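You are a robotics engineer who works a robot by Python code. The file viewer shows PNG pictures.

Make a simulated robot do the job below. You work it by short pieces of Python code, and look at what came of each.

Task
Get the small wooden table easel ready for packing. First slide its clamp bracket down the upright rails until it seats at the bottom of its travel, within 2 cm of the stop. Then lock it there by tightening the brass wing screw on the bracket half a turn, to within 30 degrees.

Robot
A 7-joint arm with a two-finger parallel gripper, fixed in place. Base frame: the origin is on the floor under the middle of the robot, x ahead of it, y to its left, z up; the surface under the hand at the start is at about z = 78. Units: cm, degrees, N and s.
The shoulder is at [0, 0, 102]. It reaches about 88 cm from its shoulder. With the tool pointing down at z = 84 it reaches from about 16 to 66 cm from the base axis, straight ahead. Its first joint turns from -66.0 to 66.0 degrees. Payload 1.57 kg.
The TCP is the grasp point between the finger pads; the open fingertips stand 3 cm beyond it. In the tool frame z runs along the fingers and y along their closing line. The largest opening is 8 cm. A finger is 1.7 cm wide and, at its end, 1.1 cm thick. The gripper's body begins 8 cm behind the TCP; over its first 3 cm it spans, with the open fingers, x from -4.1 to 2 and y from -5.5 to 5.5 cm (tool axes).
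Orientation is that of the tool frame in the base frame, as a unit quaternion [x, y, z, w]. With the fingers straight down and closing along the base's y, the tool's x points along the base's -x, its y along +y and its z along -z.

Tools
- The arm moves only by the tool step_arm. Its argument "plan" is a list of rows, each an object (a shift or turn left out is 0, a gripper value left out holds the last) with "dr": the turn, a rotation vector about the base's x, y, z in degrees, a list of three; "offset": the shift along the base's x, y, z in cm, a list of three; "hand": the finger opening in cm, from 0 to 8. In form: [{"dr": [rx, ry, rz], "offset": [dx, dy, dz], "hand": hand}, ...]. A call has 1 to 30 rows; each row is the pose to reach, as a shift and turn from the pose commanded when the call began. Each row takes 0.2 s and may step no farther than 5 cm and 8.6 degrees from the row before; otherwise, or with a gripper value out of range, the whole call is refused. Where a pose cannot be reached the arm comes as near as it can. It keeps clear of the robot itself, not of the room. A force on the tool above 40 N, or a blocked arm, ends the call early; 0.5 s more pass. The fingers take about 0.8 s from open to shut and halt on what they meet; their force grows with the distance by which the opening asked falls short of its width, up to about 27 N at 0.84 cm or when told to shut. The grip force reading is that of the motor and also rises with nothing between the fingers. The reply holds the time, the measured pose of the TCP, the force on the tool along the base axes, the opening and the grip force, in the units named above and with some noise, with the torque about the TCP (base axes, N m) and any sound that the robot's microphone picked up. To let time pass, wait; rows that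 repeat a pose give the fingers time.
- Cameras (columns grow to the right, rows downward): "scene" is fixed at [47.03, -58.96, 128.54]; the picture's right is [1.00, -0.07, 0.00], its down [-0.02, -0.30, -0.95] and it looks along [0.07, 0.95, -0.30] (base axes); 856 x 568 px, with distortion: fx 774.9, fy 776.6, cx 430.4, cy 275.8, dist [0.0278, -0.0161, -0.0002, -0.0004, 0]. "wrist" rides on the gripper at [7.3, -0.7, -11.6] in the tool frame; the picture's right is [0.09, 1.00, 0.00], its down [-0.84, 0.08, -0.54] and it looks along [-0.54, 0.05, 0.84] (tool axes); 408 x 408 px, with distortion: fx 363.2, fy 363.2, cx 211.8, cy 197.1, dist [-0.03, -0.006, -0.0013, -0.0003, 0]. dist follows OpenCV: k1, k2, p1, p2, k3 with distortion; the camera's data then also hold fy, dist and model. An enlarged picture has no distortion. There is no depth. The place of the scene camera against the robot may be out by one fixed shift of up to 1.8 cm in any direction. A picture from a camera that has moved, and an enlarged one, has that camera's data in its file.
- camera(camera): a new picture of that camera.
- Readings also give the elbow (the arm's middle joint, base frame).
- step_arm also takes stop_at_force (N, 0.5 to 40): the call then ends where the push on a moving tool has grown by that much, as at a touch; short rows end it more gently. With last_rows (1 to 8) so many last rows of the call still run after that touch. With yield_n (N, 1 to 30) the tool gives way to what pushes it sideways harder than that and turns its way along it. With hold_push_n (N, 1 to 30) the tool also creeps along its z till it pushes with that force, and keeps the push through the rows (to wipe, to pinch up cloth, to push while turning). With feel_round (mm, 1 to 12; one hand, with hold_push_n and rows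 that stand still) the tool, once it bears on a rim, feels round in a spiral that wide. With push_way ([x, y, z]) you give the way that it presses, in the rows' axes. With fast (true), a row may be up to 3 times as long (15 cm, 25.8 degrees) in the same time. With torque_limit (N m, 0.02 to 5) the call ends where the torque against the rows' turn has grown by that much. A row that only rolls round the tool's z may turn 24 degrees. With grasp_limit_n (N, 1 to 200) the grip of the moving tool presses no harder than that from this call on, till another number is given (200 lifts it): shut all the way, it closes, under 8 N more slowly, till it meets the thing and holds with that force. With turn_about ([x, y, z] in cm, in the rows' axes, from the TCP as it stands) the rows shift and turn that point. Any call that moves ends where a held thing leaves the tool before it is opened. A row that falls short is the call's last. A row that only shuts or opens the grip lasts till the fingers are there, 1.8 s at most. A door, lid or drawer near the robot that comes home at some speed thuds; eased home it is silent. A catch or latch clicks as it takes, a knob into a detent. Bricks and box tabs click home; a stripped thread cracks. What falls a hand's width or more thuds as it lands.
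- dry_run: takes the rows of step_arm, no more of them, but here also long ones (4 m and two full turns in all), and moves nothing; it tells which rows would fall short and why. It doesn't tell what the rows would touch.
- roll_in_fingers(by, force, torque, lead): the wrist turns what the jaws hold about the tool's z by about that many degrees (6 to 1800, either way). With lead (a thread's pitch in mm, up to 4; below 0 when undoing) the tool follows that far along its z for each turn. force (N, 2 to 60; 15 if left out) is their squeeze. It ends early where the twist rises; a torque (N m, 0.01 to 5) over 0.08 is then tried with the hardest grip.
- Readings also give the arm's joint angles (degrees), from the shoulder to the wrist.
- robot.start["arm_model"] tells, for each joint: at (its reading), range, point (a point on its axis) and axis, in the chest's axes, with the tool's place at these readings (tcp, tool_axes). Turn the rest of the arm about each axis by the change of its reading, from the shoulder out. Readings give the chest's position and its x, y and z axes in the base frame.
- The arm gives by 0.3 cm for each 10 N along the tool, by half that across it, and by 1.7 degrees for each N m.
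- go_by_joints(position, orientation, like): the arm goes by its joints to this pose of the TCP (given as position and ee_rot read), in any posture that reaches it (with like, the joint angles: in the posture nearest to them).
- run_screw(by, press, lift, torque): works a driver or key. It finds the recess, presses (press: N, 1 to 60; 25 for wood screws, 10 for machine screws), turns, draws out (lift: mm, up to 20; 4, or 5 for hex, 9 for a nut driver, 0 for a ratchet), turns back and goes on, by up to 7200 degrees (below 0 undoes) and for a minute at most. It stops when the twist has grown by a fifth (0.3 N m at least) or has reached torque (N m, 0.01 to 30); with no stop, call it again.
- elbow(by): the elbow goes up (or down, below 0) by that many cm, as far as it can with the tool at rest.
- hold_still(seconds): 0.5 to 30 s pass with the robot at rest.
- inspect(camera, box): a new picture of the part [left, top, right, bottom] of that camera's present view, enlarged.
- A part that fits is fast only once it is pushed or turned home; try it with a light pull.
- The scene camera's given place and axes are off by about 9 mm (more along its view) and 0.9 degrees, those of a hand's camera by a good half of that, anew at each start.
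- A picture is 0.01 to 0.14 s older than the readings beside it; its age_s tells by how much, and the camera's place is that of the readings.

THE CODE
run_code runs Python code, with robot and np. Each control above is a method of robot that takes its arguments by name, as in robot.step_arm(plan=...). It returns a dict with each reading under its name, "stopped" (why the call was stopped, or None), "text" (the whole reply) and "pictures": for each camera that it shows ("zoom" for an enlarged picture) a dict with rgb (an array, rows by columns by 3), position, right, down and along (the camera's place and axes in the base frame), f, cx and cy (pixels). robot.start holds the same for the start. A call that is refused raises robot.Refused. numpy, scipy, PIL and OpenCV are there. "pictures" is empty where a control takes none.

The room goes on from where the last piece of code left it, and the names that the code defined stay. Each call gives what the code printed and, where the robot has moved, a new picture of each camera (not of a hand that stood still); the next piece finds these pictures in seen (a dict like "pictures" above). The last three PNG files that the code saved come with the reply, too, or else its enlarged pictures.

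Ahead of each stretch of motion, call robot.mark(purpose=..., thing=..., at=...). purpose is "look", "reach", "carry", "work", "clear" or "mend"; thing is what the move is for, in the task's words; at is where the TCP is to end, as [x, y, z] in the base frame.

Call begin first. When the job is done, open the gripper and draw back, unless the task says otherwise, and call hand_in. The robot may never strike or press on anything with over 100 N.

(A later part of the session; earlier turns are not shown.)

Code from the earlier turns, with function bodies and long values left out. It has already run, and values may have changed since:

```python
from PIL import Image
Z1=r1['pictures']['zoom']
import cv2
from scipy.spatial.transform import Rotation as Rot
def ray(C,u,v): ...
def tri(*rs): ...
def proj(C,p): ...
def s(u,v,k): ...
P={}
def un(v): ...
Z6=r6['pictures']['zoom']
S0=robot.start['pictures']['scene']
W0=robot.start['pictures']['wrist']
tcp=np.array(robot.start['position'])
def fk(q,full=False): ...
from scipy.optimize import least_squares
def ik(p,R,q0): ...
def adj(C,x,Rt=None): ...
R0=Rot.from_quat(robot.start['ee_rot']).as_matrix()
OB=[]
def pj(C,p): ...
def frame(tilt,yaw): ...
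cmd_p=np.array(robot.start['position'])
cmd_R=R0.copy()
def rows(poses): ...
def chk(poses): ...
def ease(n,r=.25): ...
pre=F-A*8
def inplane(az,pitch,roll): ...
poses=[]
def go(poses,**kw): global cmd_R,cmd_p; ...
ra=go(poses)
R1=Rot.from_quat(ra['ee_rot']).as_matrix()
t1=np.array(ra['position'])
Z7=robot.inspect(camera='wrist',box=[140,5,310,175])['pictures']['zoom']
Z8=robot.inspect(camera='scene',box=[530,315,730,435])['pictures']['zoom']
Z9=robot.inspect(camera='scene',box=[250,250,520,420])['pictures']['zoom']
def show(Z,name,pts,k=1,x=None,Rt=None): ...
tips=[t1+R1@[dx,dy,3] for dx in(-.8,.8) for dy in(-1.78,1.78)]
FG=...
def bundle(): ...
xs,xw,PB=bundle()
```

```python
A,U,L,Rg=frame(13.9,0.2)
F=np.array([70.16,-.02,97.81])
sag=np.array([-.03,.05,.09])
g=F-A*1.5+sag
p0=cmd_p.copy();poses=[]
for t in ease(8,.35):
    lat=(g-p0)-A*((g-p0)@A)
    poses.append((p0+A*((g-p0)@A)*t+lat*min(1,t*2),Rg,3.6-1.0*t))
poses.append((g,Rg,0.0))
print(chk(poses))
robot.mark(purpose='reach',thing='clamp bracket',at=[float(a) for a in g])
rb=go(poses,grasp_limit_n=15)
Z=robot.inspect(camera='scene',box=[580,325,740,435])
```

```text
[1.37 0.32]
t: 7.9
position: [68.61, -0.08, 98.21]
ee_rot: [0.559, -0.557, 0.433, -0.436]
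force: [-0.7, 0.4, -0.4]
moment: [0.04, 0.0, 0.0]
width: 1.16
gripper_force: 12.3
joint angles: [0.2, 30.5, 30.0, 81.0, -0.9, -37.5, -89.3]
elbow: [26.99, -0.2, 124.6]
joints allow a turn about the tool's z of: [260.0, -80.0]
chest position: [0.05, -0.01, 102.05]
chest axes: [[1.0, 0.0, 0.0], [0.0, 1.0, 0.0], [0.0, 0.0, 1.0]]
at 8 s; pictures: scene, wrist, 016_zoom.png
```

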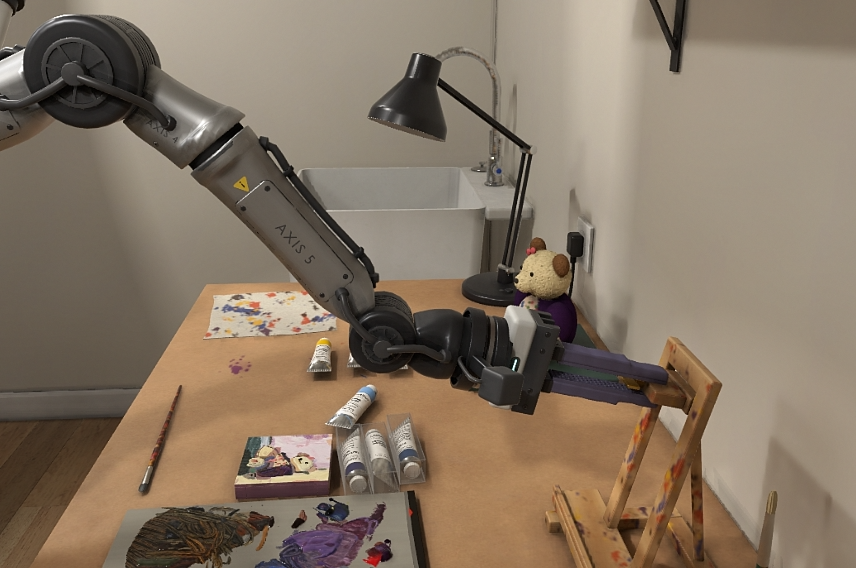

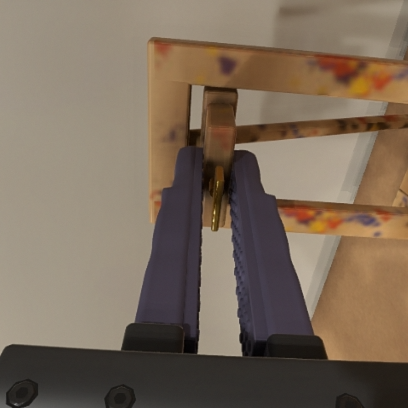

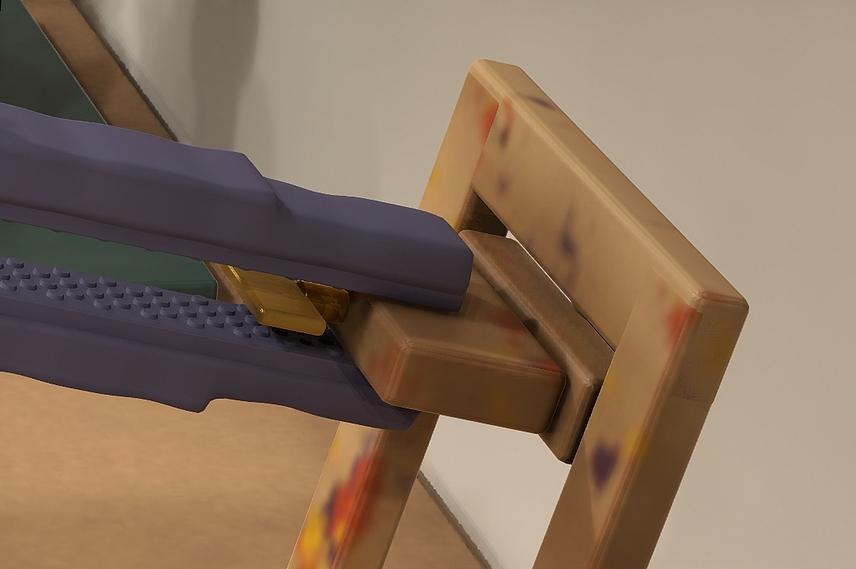

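```python
poses=[(g-U*d,Rg,0.0) for d in np.linspace(.5,15,30)]
print(robot.dry_run(plan=rows(poses))['text'])
robot.mark(purpose='work',thing='clamp bracket',at=[float(a) for a in poses[-1][0]])
rc=go(poses,stop_at_force=9)
print('travel',(np.array(rb['position'])-rc['position'])@U)
Z=robot.inspect(camera='scene',box=[500,400,740,568])
```

```text
every row is in reach
t: 12.6
position: [66.67, -0.01, 89.45]
ee_rot: [0.556, -0.555, 0.436, -0.439]
force: [-0.8, 0.4, 0.5]
moment: [-0.02, -0.02, -0.01]
width: 1.15
gripper_force: 15.5
joint angles: [0.2, 37.0, 36.3, 80.3, -0.5, -50.1, -89.7]
elbow: [29.71, -0.01, 119.38]
joints allow a turn about the tool's z of: [260.0, -80.0]
chest position: [0.05, -0.01, 102.05]
chest axes: [[1.0, 0.0, 0.0], [0.0, 1.0, 0.0], [0.0, 0.0, 1.0]]
stopped in row 21: the force on the tool changed by as much as was asked; the commanded pose now lies on the row's line, as far along as the tool got
travel 8.969457243076082
at 13 s; pictures: scene, wrist, 020_zoom.png
```

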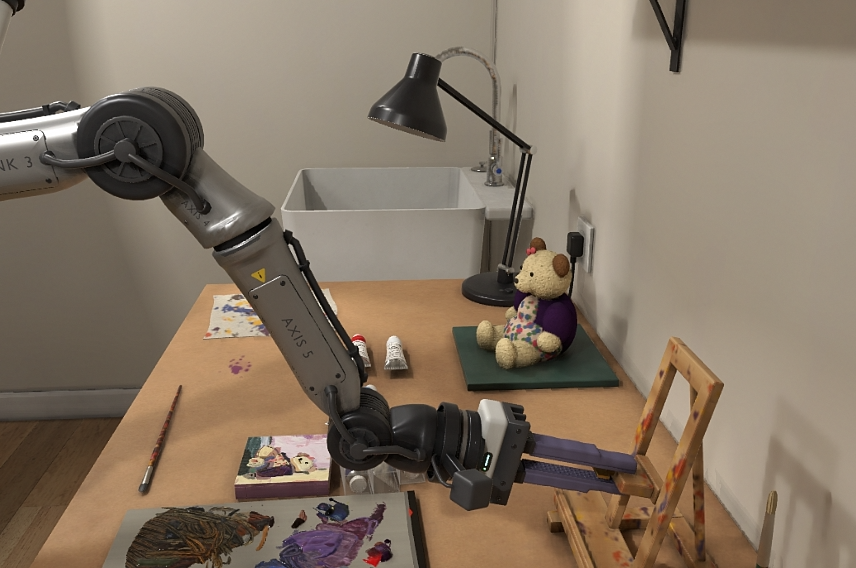

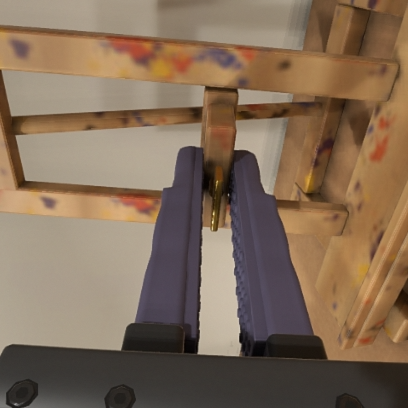

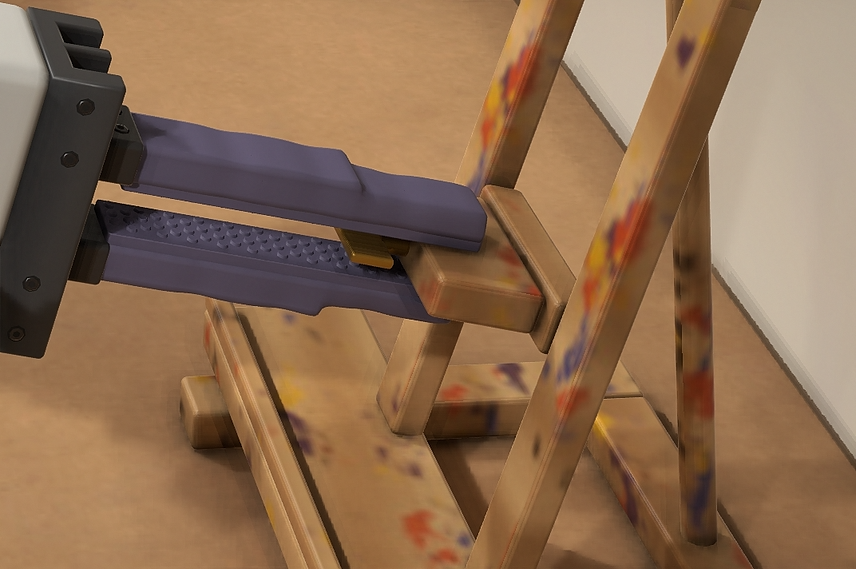

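```python
Za=robot.inspect(camera='wrist',box=[180,20,408,248])['pictures']['zoom']
Zb=robot.inspect(camera='scene',box=[580,440,720,540])['pictures']['zoom']
Zc=robot.inspect(camera='scene',box=[530,320,790,568])['pictures']['zoom']
Image.fromarray(Za['rgb']).resize((918,918),Image.LANCZOS).save('a.png');Image.fromarray(Zb['rgb']).save('b.png')
Image.fromarray(np.dstack([cv2.cvtColor(Z1['rgb'],cv2.COLOR_RGB2GRAY)]+[cv2.cvtColor(Zc['rgb'],cv2.COLOR_RGB2GRAY)]*2)).save('c.png')
print(rc.keys())
```

```text
dict_keys(['stopped', 'text', 't', 'position', 'ee_rot', 'force', 'moment', 'width', 'gripper_force', 'joint angles', 'elbow', "joints allow a turn about the tool's z of", 'chest position', 'chest axes', 'stopped in row 21', 'pictures'])
at 13 s; pictures: a.png, b.png, c.png
```

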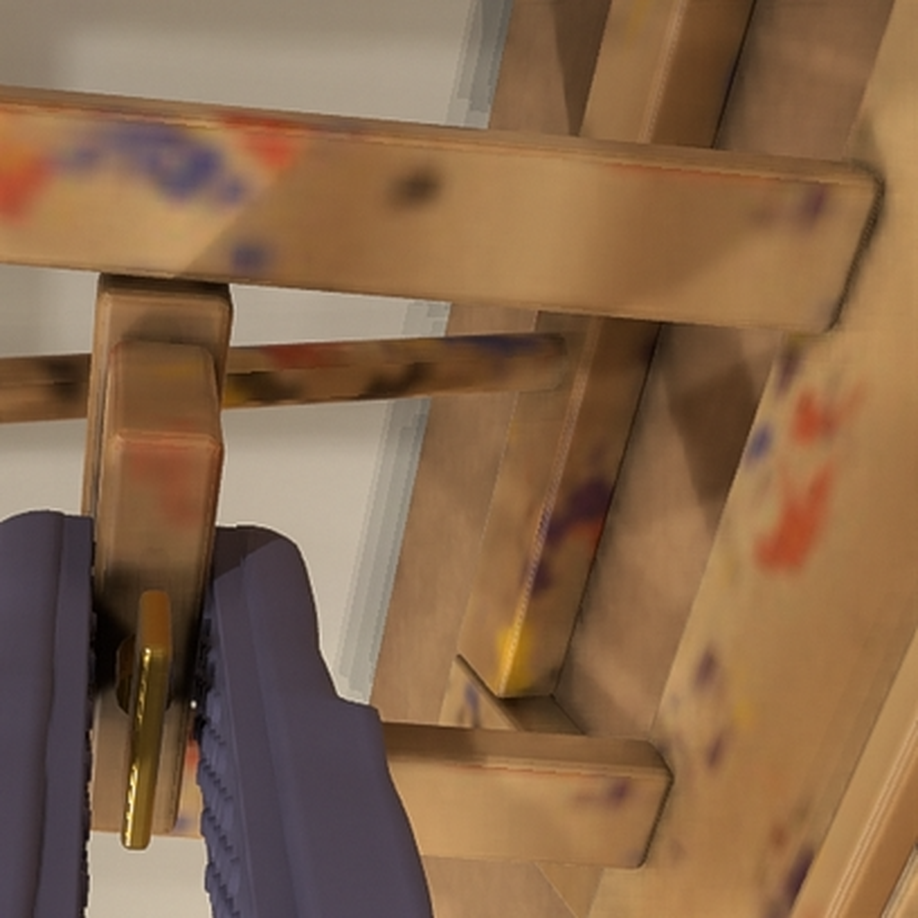

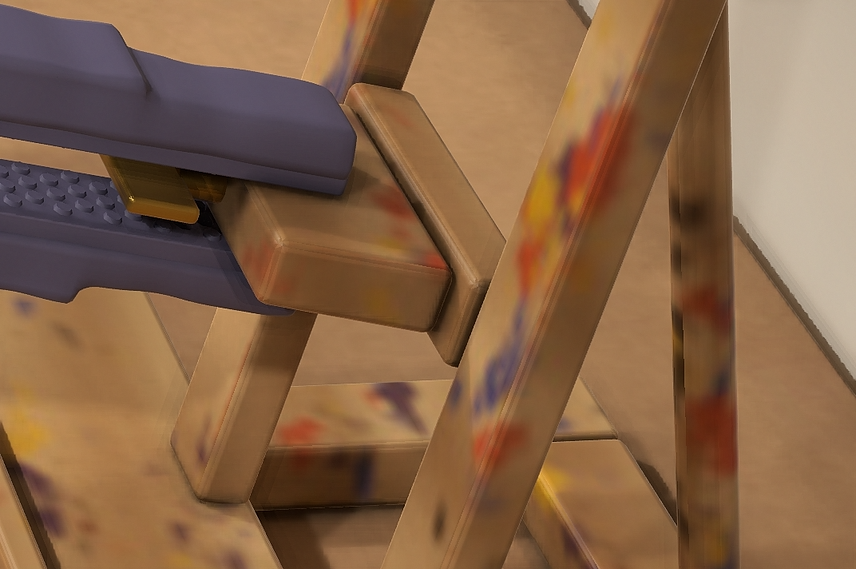

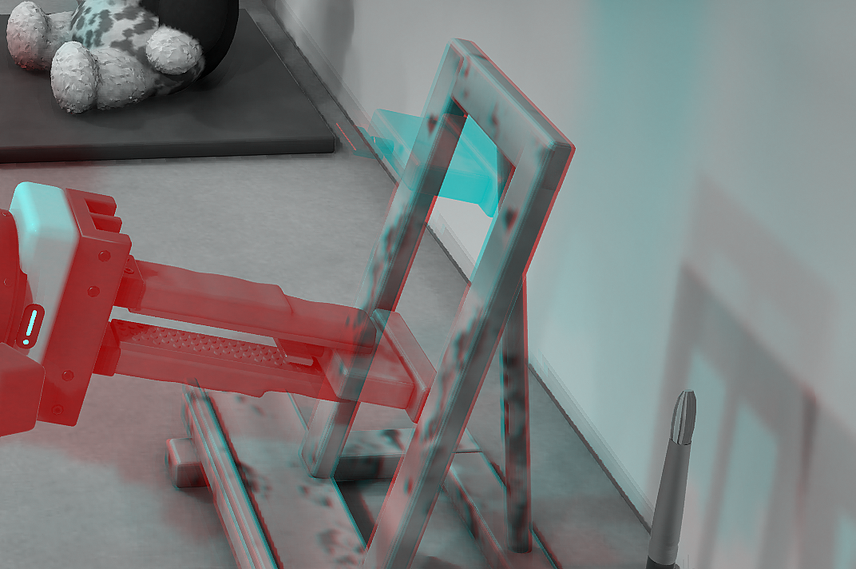

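```python
d0=(g-np.array(rc['position']))@U;cmd_p=g-U*d0;print(d0)
poses=[(cmd_p-U*d,Rg,0.0) for d in np.arange(1,16)*.1]
robot.mark(purpose='work',thing='clamp bracket',at=[float(a) for a in cmd_p-U*.2])
rd=go(poses,stop_at_force=16)
print('travel',(np.array(rb['position'])-rd['position'])@U)
Zd=robot.inspect(camera='scene',box=[580,440,720,540])['pictures']['zoom']
Image.fromarray(np.dstack([cv2.cvtColor(Zb['rgb'],cv2.COLOR_RGB2GRAY)]+[cv2.cvtColor(Zd['rgb'],cv2.COLOR_RGB2GRAY)]*2)).save('c.png')
```

```text
9.033771774513305
t: 15.8
position: [66.49, -0.04, 89.43]
ee_rot: [0.552, -0.55, 0.442, -0.445]
force: [1.2, -1.1, 16.7]
moment: [-0.03, -0.1, -0.01]
width: 1.17
gripper_force: 16.3
joint angles: [0.1, 37.3, 36.7, 80.1, -0.4, -51.7, -89.7]
elbow: [29.65, 0.14, 119.28]
joints allow a turn about the tool's z of: [260.0, -80.0]
chest position: [0.03, -0.01, 102.05]
chest axes: [[1.0, 0.0, 0.0002], [0.0, 1.0, 0.0], [-0.0002, 0.0, 1.0]]
travel 9.032137513484985
at 16 s; pictures: scene, wrist, c.png
```

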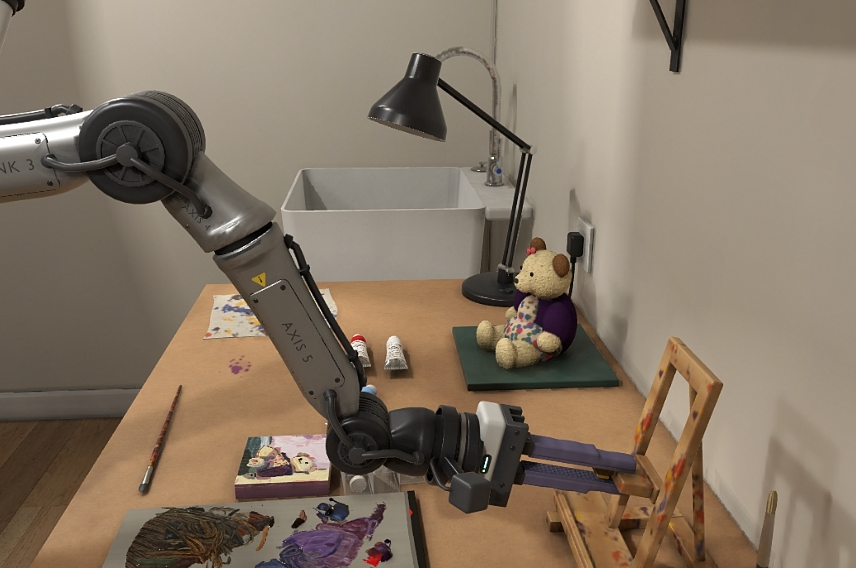

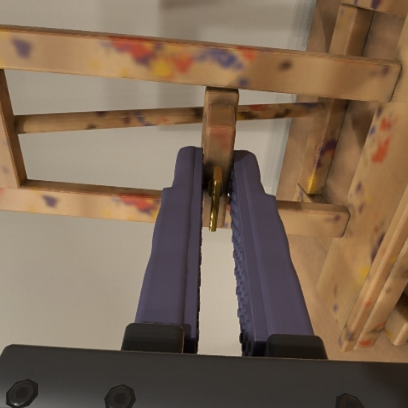

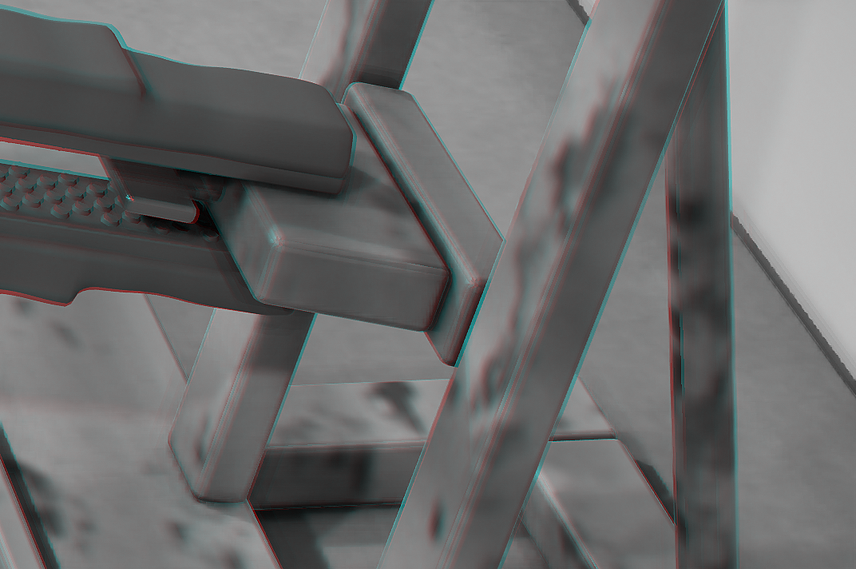

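```python
seat=g-U*9.0
w=np.array([64.13,.04,90.14])
poses=[(g-U*9.7,Rg,1.6),(seat,Rg,2.0),(seat,Rg,2.0)]+[(seat+(w-seat)*t,Rg,2.0) for t in ease(4,.4)]
print(chk(poses),(w-seat)@A,(w-seat)@U)
robot.mark(purpose='reach',thing='brass wing screw',at=[float(a) for a in w])
re_=go(poses)
t2=np.array(re_['position']);R2=Rot.from_quat(re_['ee_rot']).as_matrix()
Ze=robot.inspect(camera='wrist',box=[160,70,280,190])['pictures']['zoom']
Zf=robot.inspect(camera='scene',box=[550,435,690,528])['pictures']['zoom']
pts=[t2+R2@[dx,0,dz] for dx in(-1.15,1.15) for dz in(2.05,3.19)]+[t2+R2@[dx,dy,3.99] for dx in(-2.42,2.42) for dy in(-.53,.53)]
show(Ze,'a.png',pts,2.5,xw,R2);show(Zf,'b.png',pts,1,xs)
for p in pts:print((pj(adj(Ze,xw,R2),p)+.5)*2.5-.5,pj(adj(Zf,xs),p))
```

```text
[0.92 0.  ] -2.460059911895008 0.025889014921878787
t: 17.6
position: [64.17, -0.0, 90.17]
ee_rot: [0.557, -0.556, 0.434, -0.438]
force: [0.8, 0.4, -0.5]
moment: [0.0, -0.01, -0.01]
width: 2.07
gripper_force: 0.1
joint angles: [0.0, 32.6, 38.5, 84.9, -0.3, -52.1, -89.6]
elbow: [28.33, -0.17, 121.03]
joints allow a turn about the tool's z of: [260.0, -80.0]
chest position: [0.05, -0.01, 102.05]
chest axes: [[1.0, 0.0, 0.0], [0.0, 1.0, 0.0], [0.0, 0.0, 1.0]]
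[ 459.38 1071.89] [242.43 153.49]
[457.69 964.12] [313.34 166.67]
[499.78 683.35] [284.36 238.23]
[495.58 590.3 ] [357.39 251.62]
[ 352.32 1069.81] [349.54 101.36]
[ 524.66 1081.74] [328.37 160.66]
[415.32 298.42] [446.34 278.98]
[615.05 314.68] [423.33 341.45]
at 18 s; pictures: scene, wrist, a.png, b.png
```

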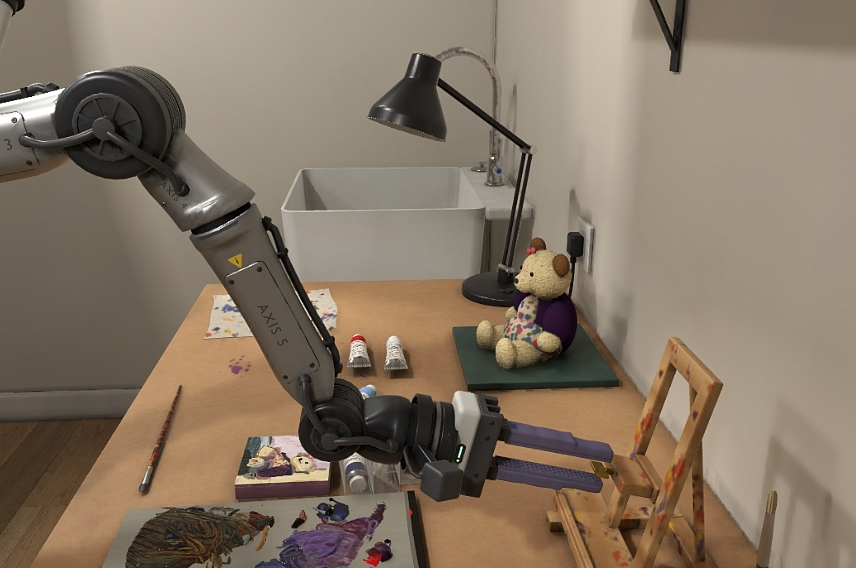

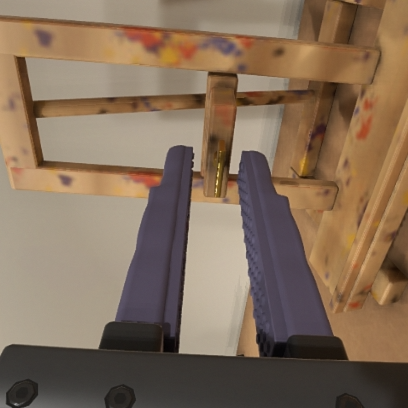

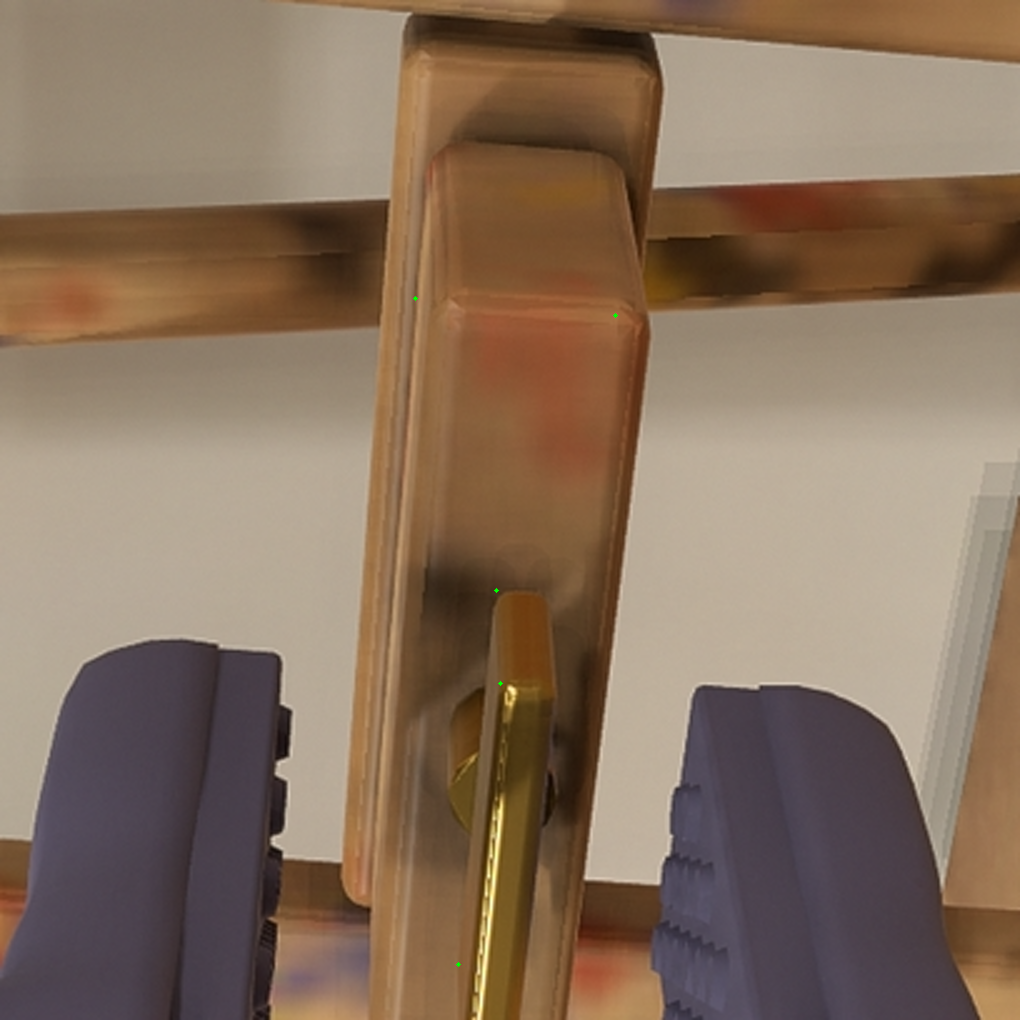

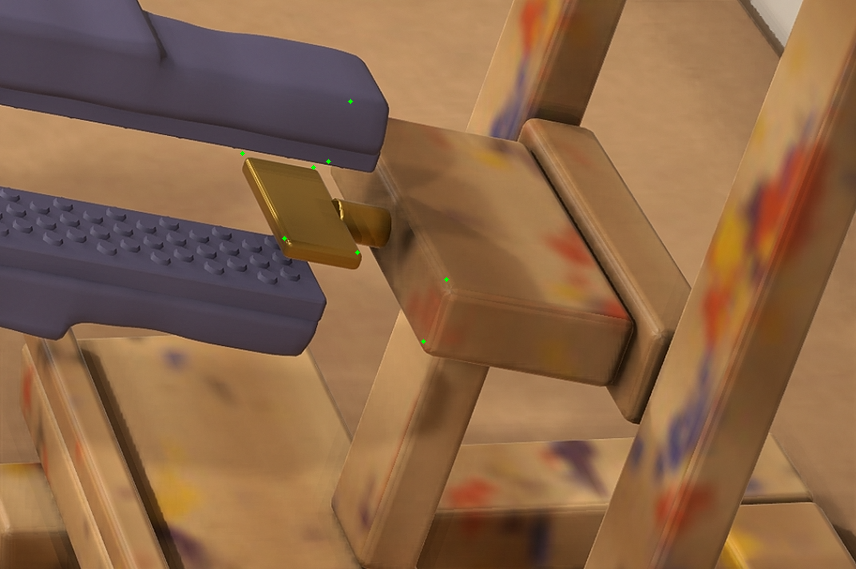

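```python
w2=w-U*.12+A*.08
turn=[(w2,Rg@Rot.from_euler('z',180*t,degrees=True).as_matrix(),0.0) for t in ease(22,.25)]
def rows_turn(p,angles,R_axis,h): return [{'offset':[float(a) for a in p-cmd_p],'dr':[float(a) for a in R_axis*an],'hand':h} for an in angles]
print(robot.dry_run(plan=rows_turn(w2,180*ease(22,.25),A,0.0))['text'])
robot.mark(purpose='reach',thing='brass wing screw',at=[float(a) for a in w2])
rf=go([(w2,Rg,1.3),(w2,Rg,0.0)],grasp_limit_n=20)
Zg=robot.inspect(camera='scene',box=[550,435,690,528])['pictures']['zoom']
ok=rf['stopped'] is None and 0.05<rf['width']<0.5 and np.linalg.norm(rf['force'])<4
print(ok)
if ok:
    robot.mark(purpose='work',thing='brass wing screw',at=[float(a) for a in w2])
    rg=robot.step_arm(plan=rows_turn(w2,180*ease(22,.25),A,0.0),torque_limit=0.15)
    print(rg['text'])
    if rg['stopped'] is None: cmd_R=turn[-1][1]
    print('turned',Rot.from_matrix(Rot.from_quat(rf['ee_rot']).as_matrix().T@Rot.from_quat(rg['ee_rot']).as_matrix()).as_rotvec(degrees=True))
    Zh=robot.inspect(camera='scene',box=[550,435,690,528])['pictures']['zoom']
```

```text
every row is in reach
t: 18.4
position: [64.34, 0.07, 90.01]
ee_rot: [0.557, -0.556, 0.434, -0.438]
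force: [-0.6, -1.2, -0.4]
moment: [0.0, 0.03, 0.01]
width: 0.48
gripper_force: 27.4
joint angles: [0.0, 32.8, 38.5, 84.8, -0.3, -52.2, -89.6]
elbow: [28.62, -0.3, 120.88]
joints allow a turn about the tool's z of: [260.0, -80.0]
chest position: [0.05, -0.01, 102.05]
chest axes: [[1.0, 0.0, 0.0], [0.0, 1.0, 0.0], [0.0, 0.0, 1.0]]
True
t: 23.2
position: [64.32, 0.07, 90.0]
ee_rot: [0.557, 0.558, 0.435, 0.435]
force: [0.3, 0.0, 1.6]
moment: [-0.04, 0.04, -0.04]
width: 0.5
gripper_force: 17.1
joint angles: [0.0, 31.8, 40.1, 83.7, -0.2, -51.6, 90.1]
elbow: [28.18, 0.01, 120.71]
joints allow a turn about the tool's z of: [80.0, -260.0]
chest position: [0.05, -0.01, 102.05]
chest axes: [[1.0, 0.0, 0.0], [0.0, 1.0, 0.0], [0.0, 0.0, 1.0]]
turned [  0.4    0.36 179.8 ]
at 23 s; pictures: scene, wrist, 034_zoom.png, 036_zoom.png
```

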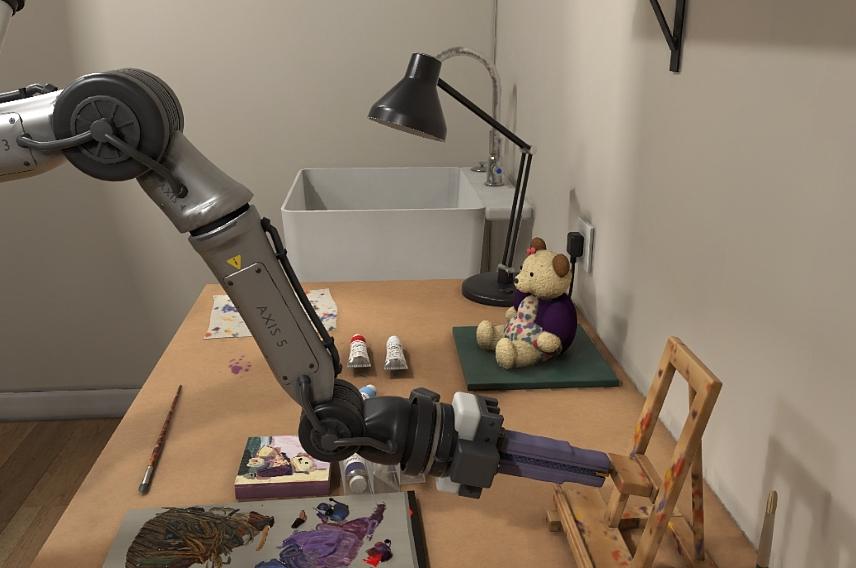

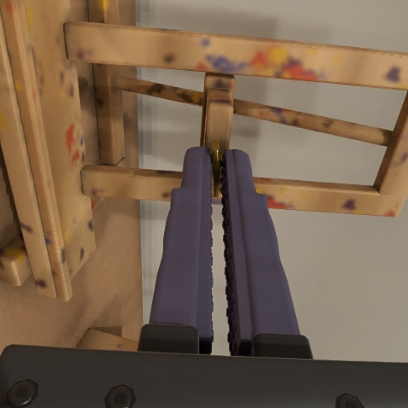

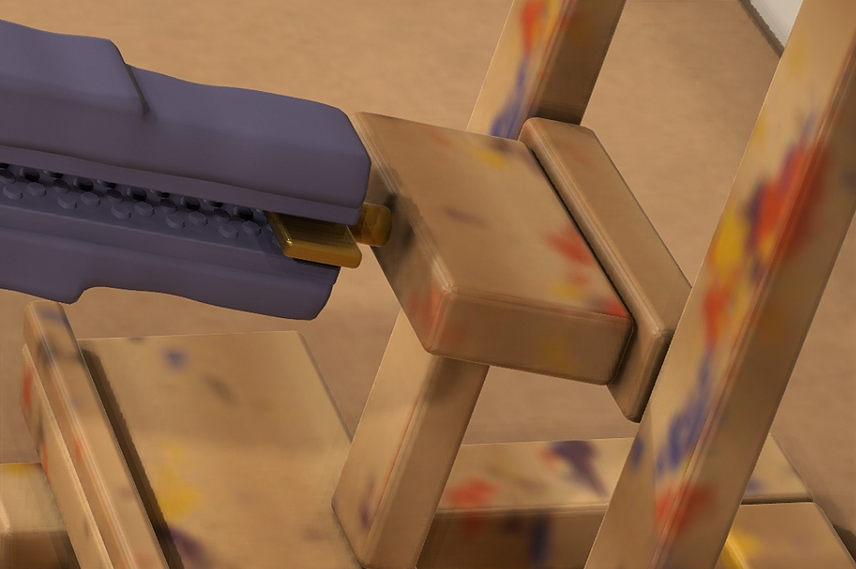

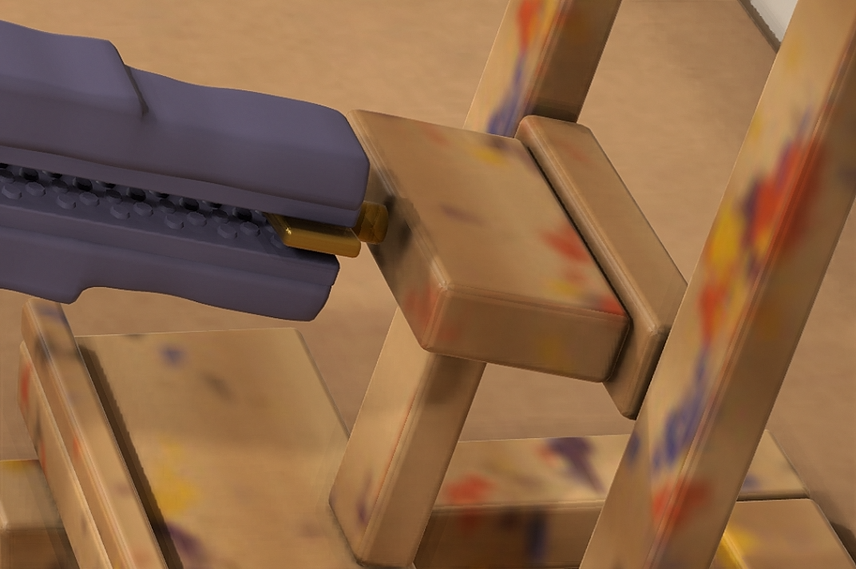

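```python
Rn=cmd_R.copy()
end=w2-A*10+np.array([0,0,2.5])
poses=[(w2,Rn,1.6),(w2,Rn,2.4)]
for t in ease(9,.35):
    poses.append((w2-A*10*t+np.array([0,0,2.5])*max(0,(t-.2)/.8)**2,Rn,2.4+5.6*min(1,t*1.1)))
print(chk(poses))
robot.mark(purpose='clear',thing='brass wing screw',at=[float(a) for a in end])
rh=go(poses)
t3=np.array(rh['position']);R3=Rot.from_quat(rh['ee_rot']).as_matrix()
Zi=robot.inspect(camera='wrist',box=[160,20,280,140])['pictures']['zoom']
Zj=robot.inspect(camera='scene',box=[550,435,690,528])['pictures']['zoom']
Image.fromarray(Zi['rgb']).resize((816,816),Image.LANCZOS).save('a.png');Image.fromarray(Zj['rgb']).save('b.png')
Sn=robot.camera(camera='scene')['pictures']['scene']
Image.fromarray(np.dstack([cv2.cvtColor(S0['rgb'],cv2.COLOR_RGB2GRAY)]+[cv2.cvtColor(Sn['rgb'],cv2.COLOR_RGB2GRAY)]*2)).save('c.png')
```

```text
[1.96 0.  ]
t: 26.2
position: [54.57, 0.03, 94.89]
ee_rot: [0.557, 0.558, 0.436, 0.434]
force: [0.6, 0.6, 0.1]
moment: [0.01, -0.03, -0.02]
width: 7.95
gripper_force: 0.0
joint angles: [0.1, 14.8, 43.2, 105.0, -0.3, -58.8, 90.1]
elbow: [21.92, -0.09, 127.12]
joints allow a turn about the tool's z of: [80.0, -260.0]
chest position: [0.05, -0.01, 102.05]
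chest axes: [[1.0, 0.0, 0.0], [0.0, 1.0, 0.0], [0.0, 0.0, 1.0]]
at 26 s; pictures: scene, wrist, a.png, b.png, c.png
```

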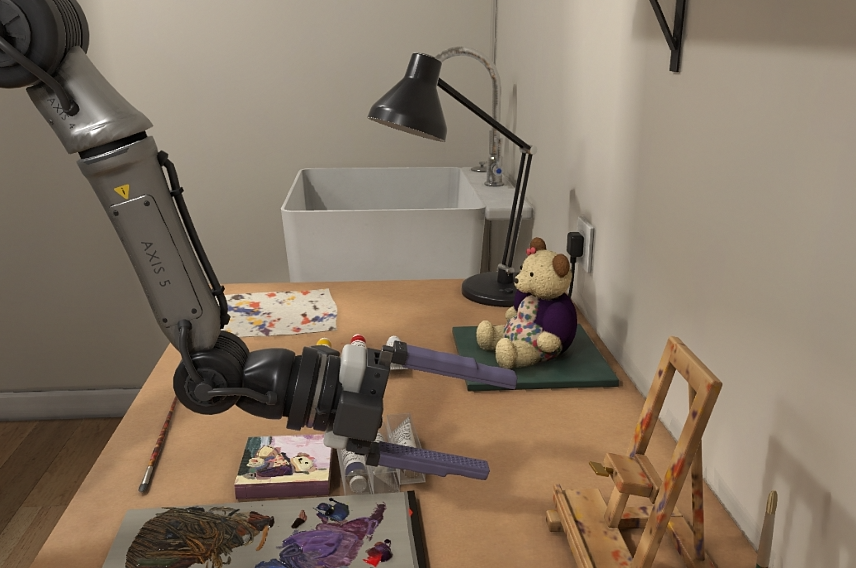

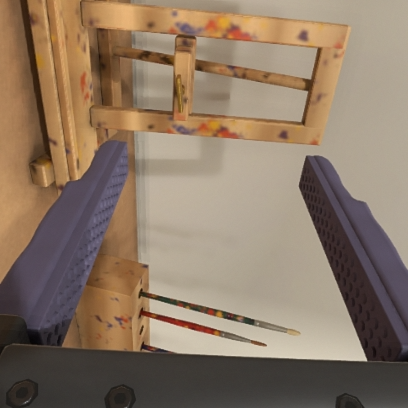

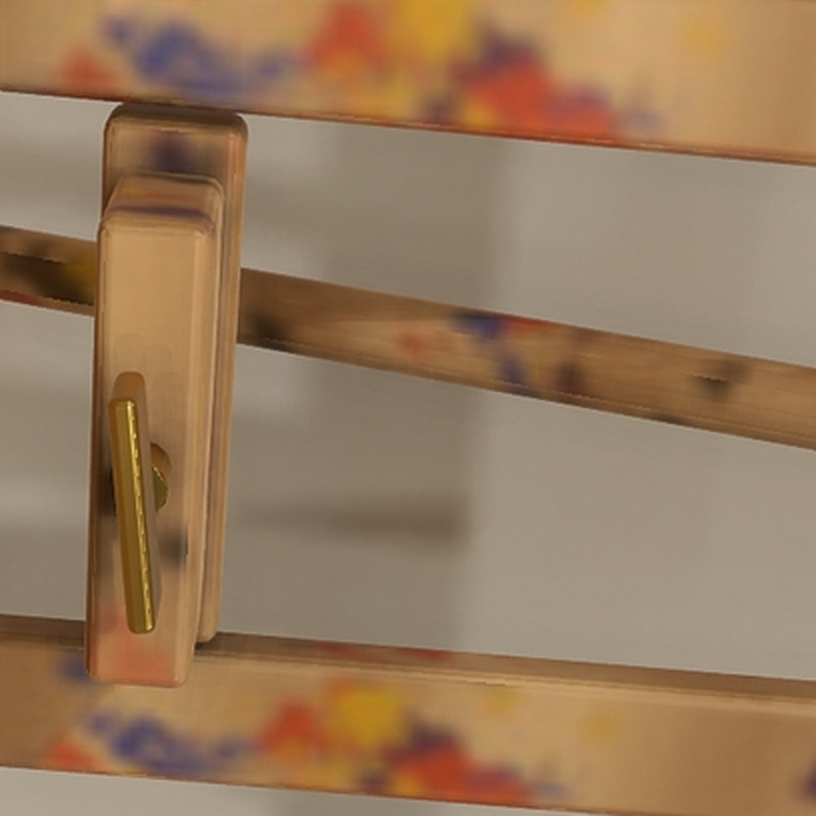

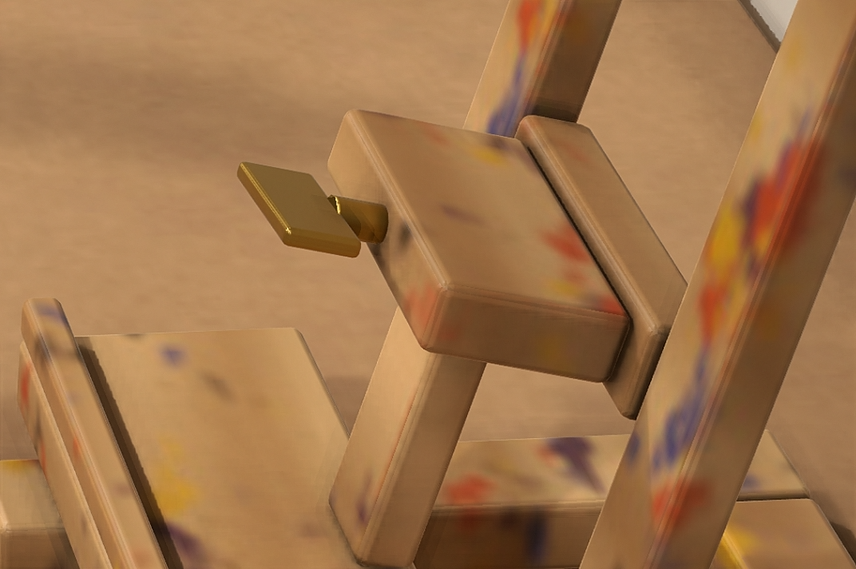

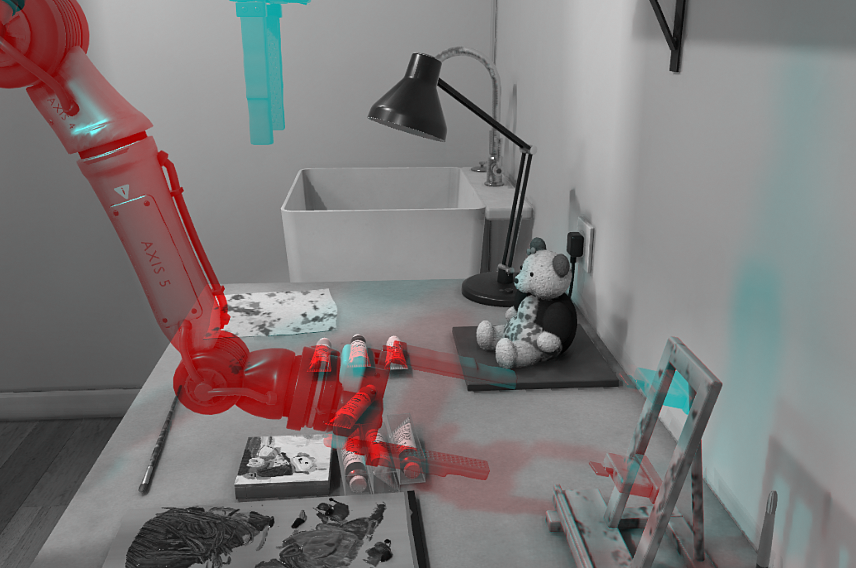

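Request:
hand_in()

```text
Handed in.
```

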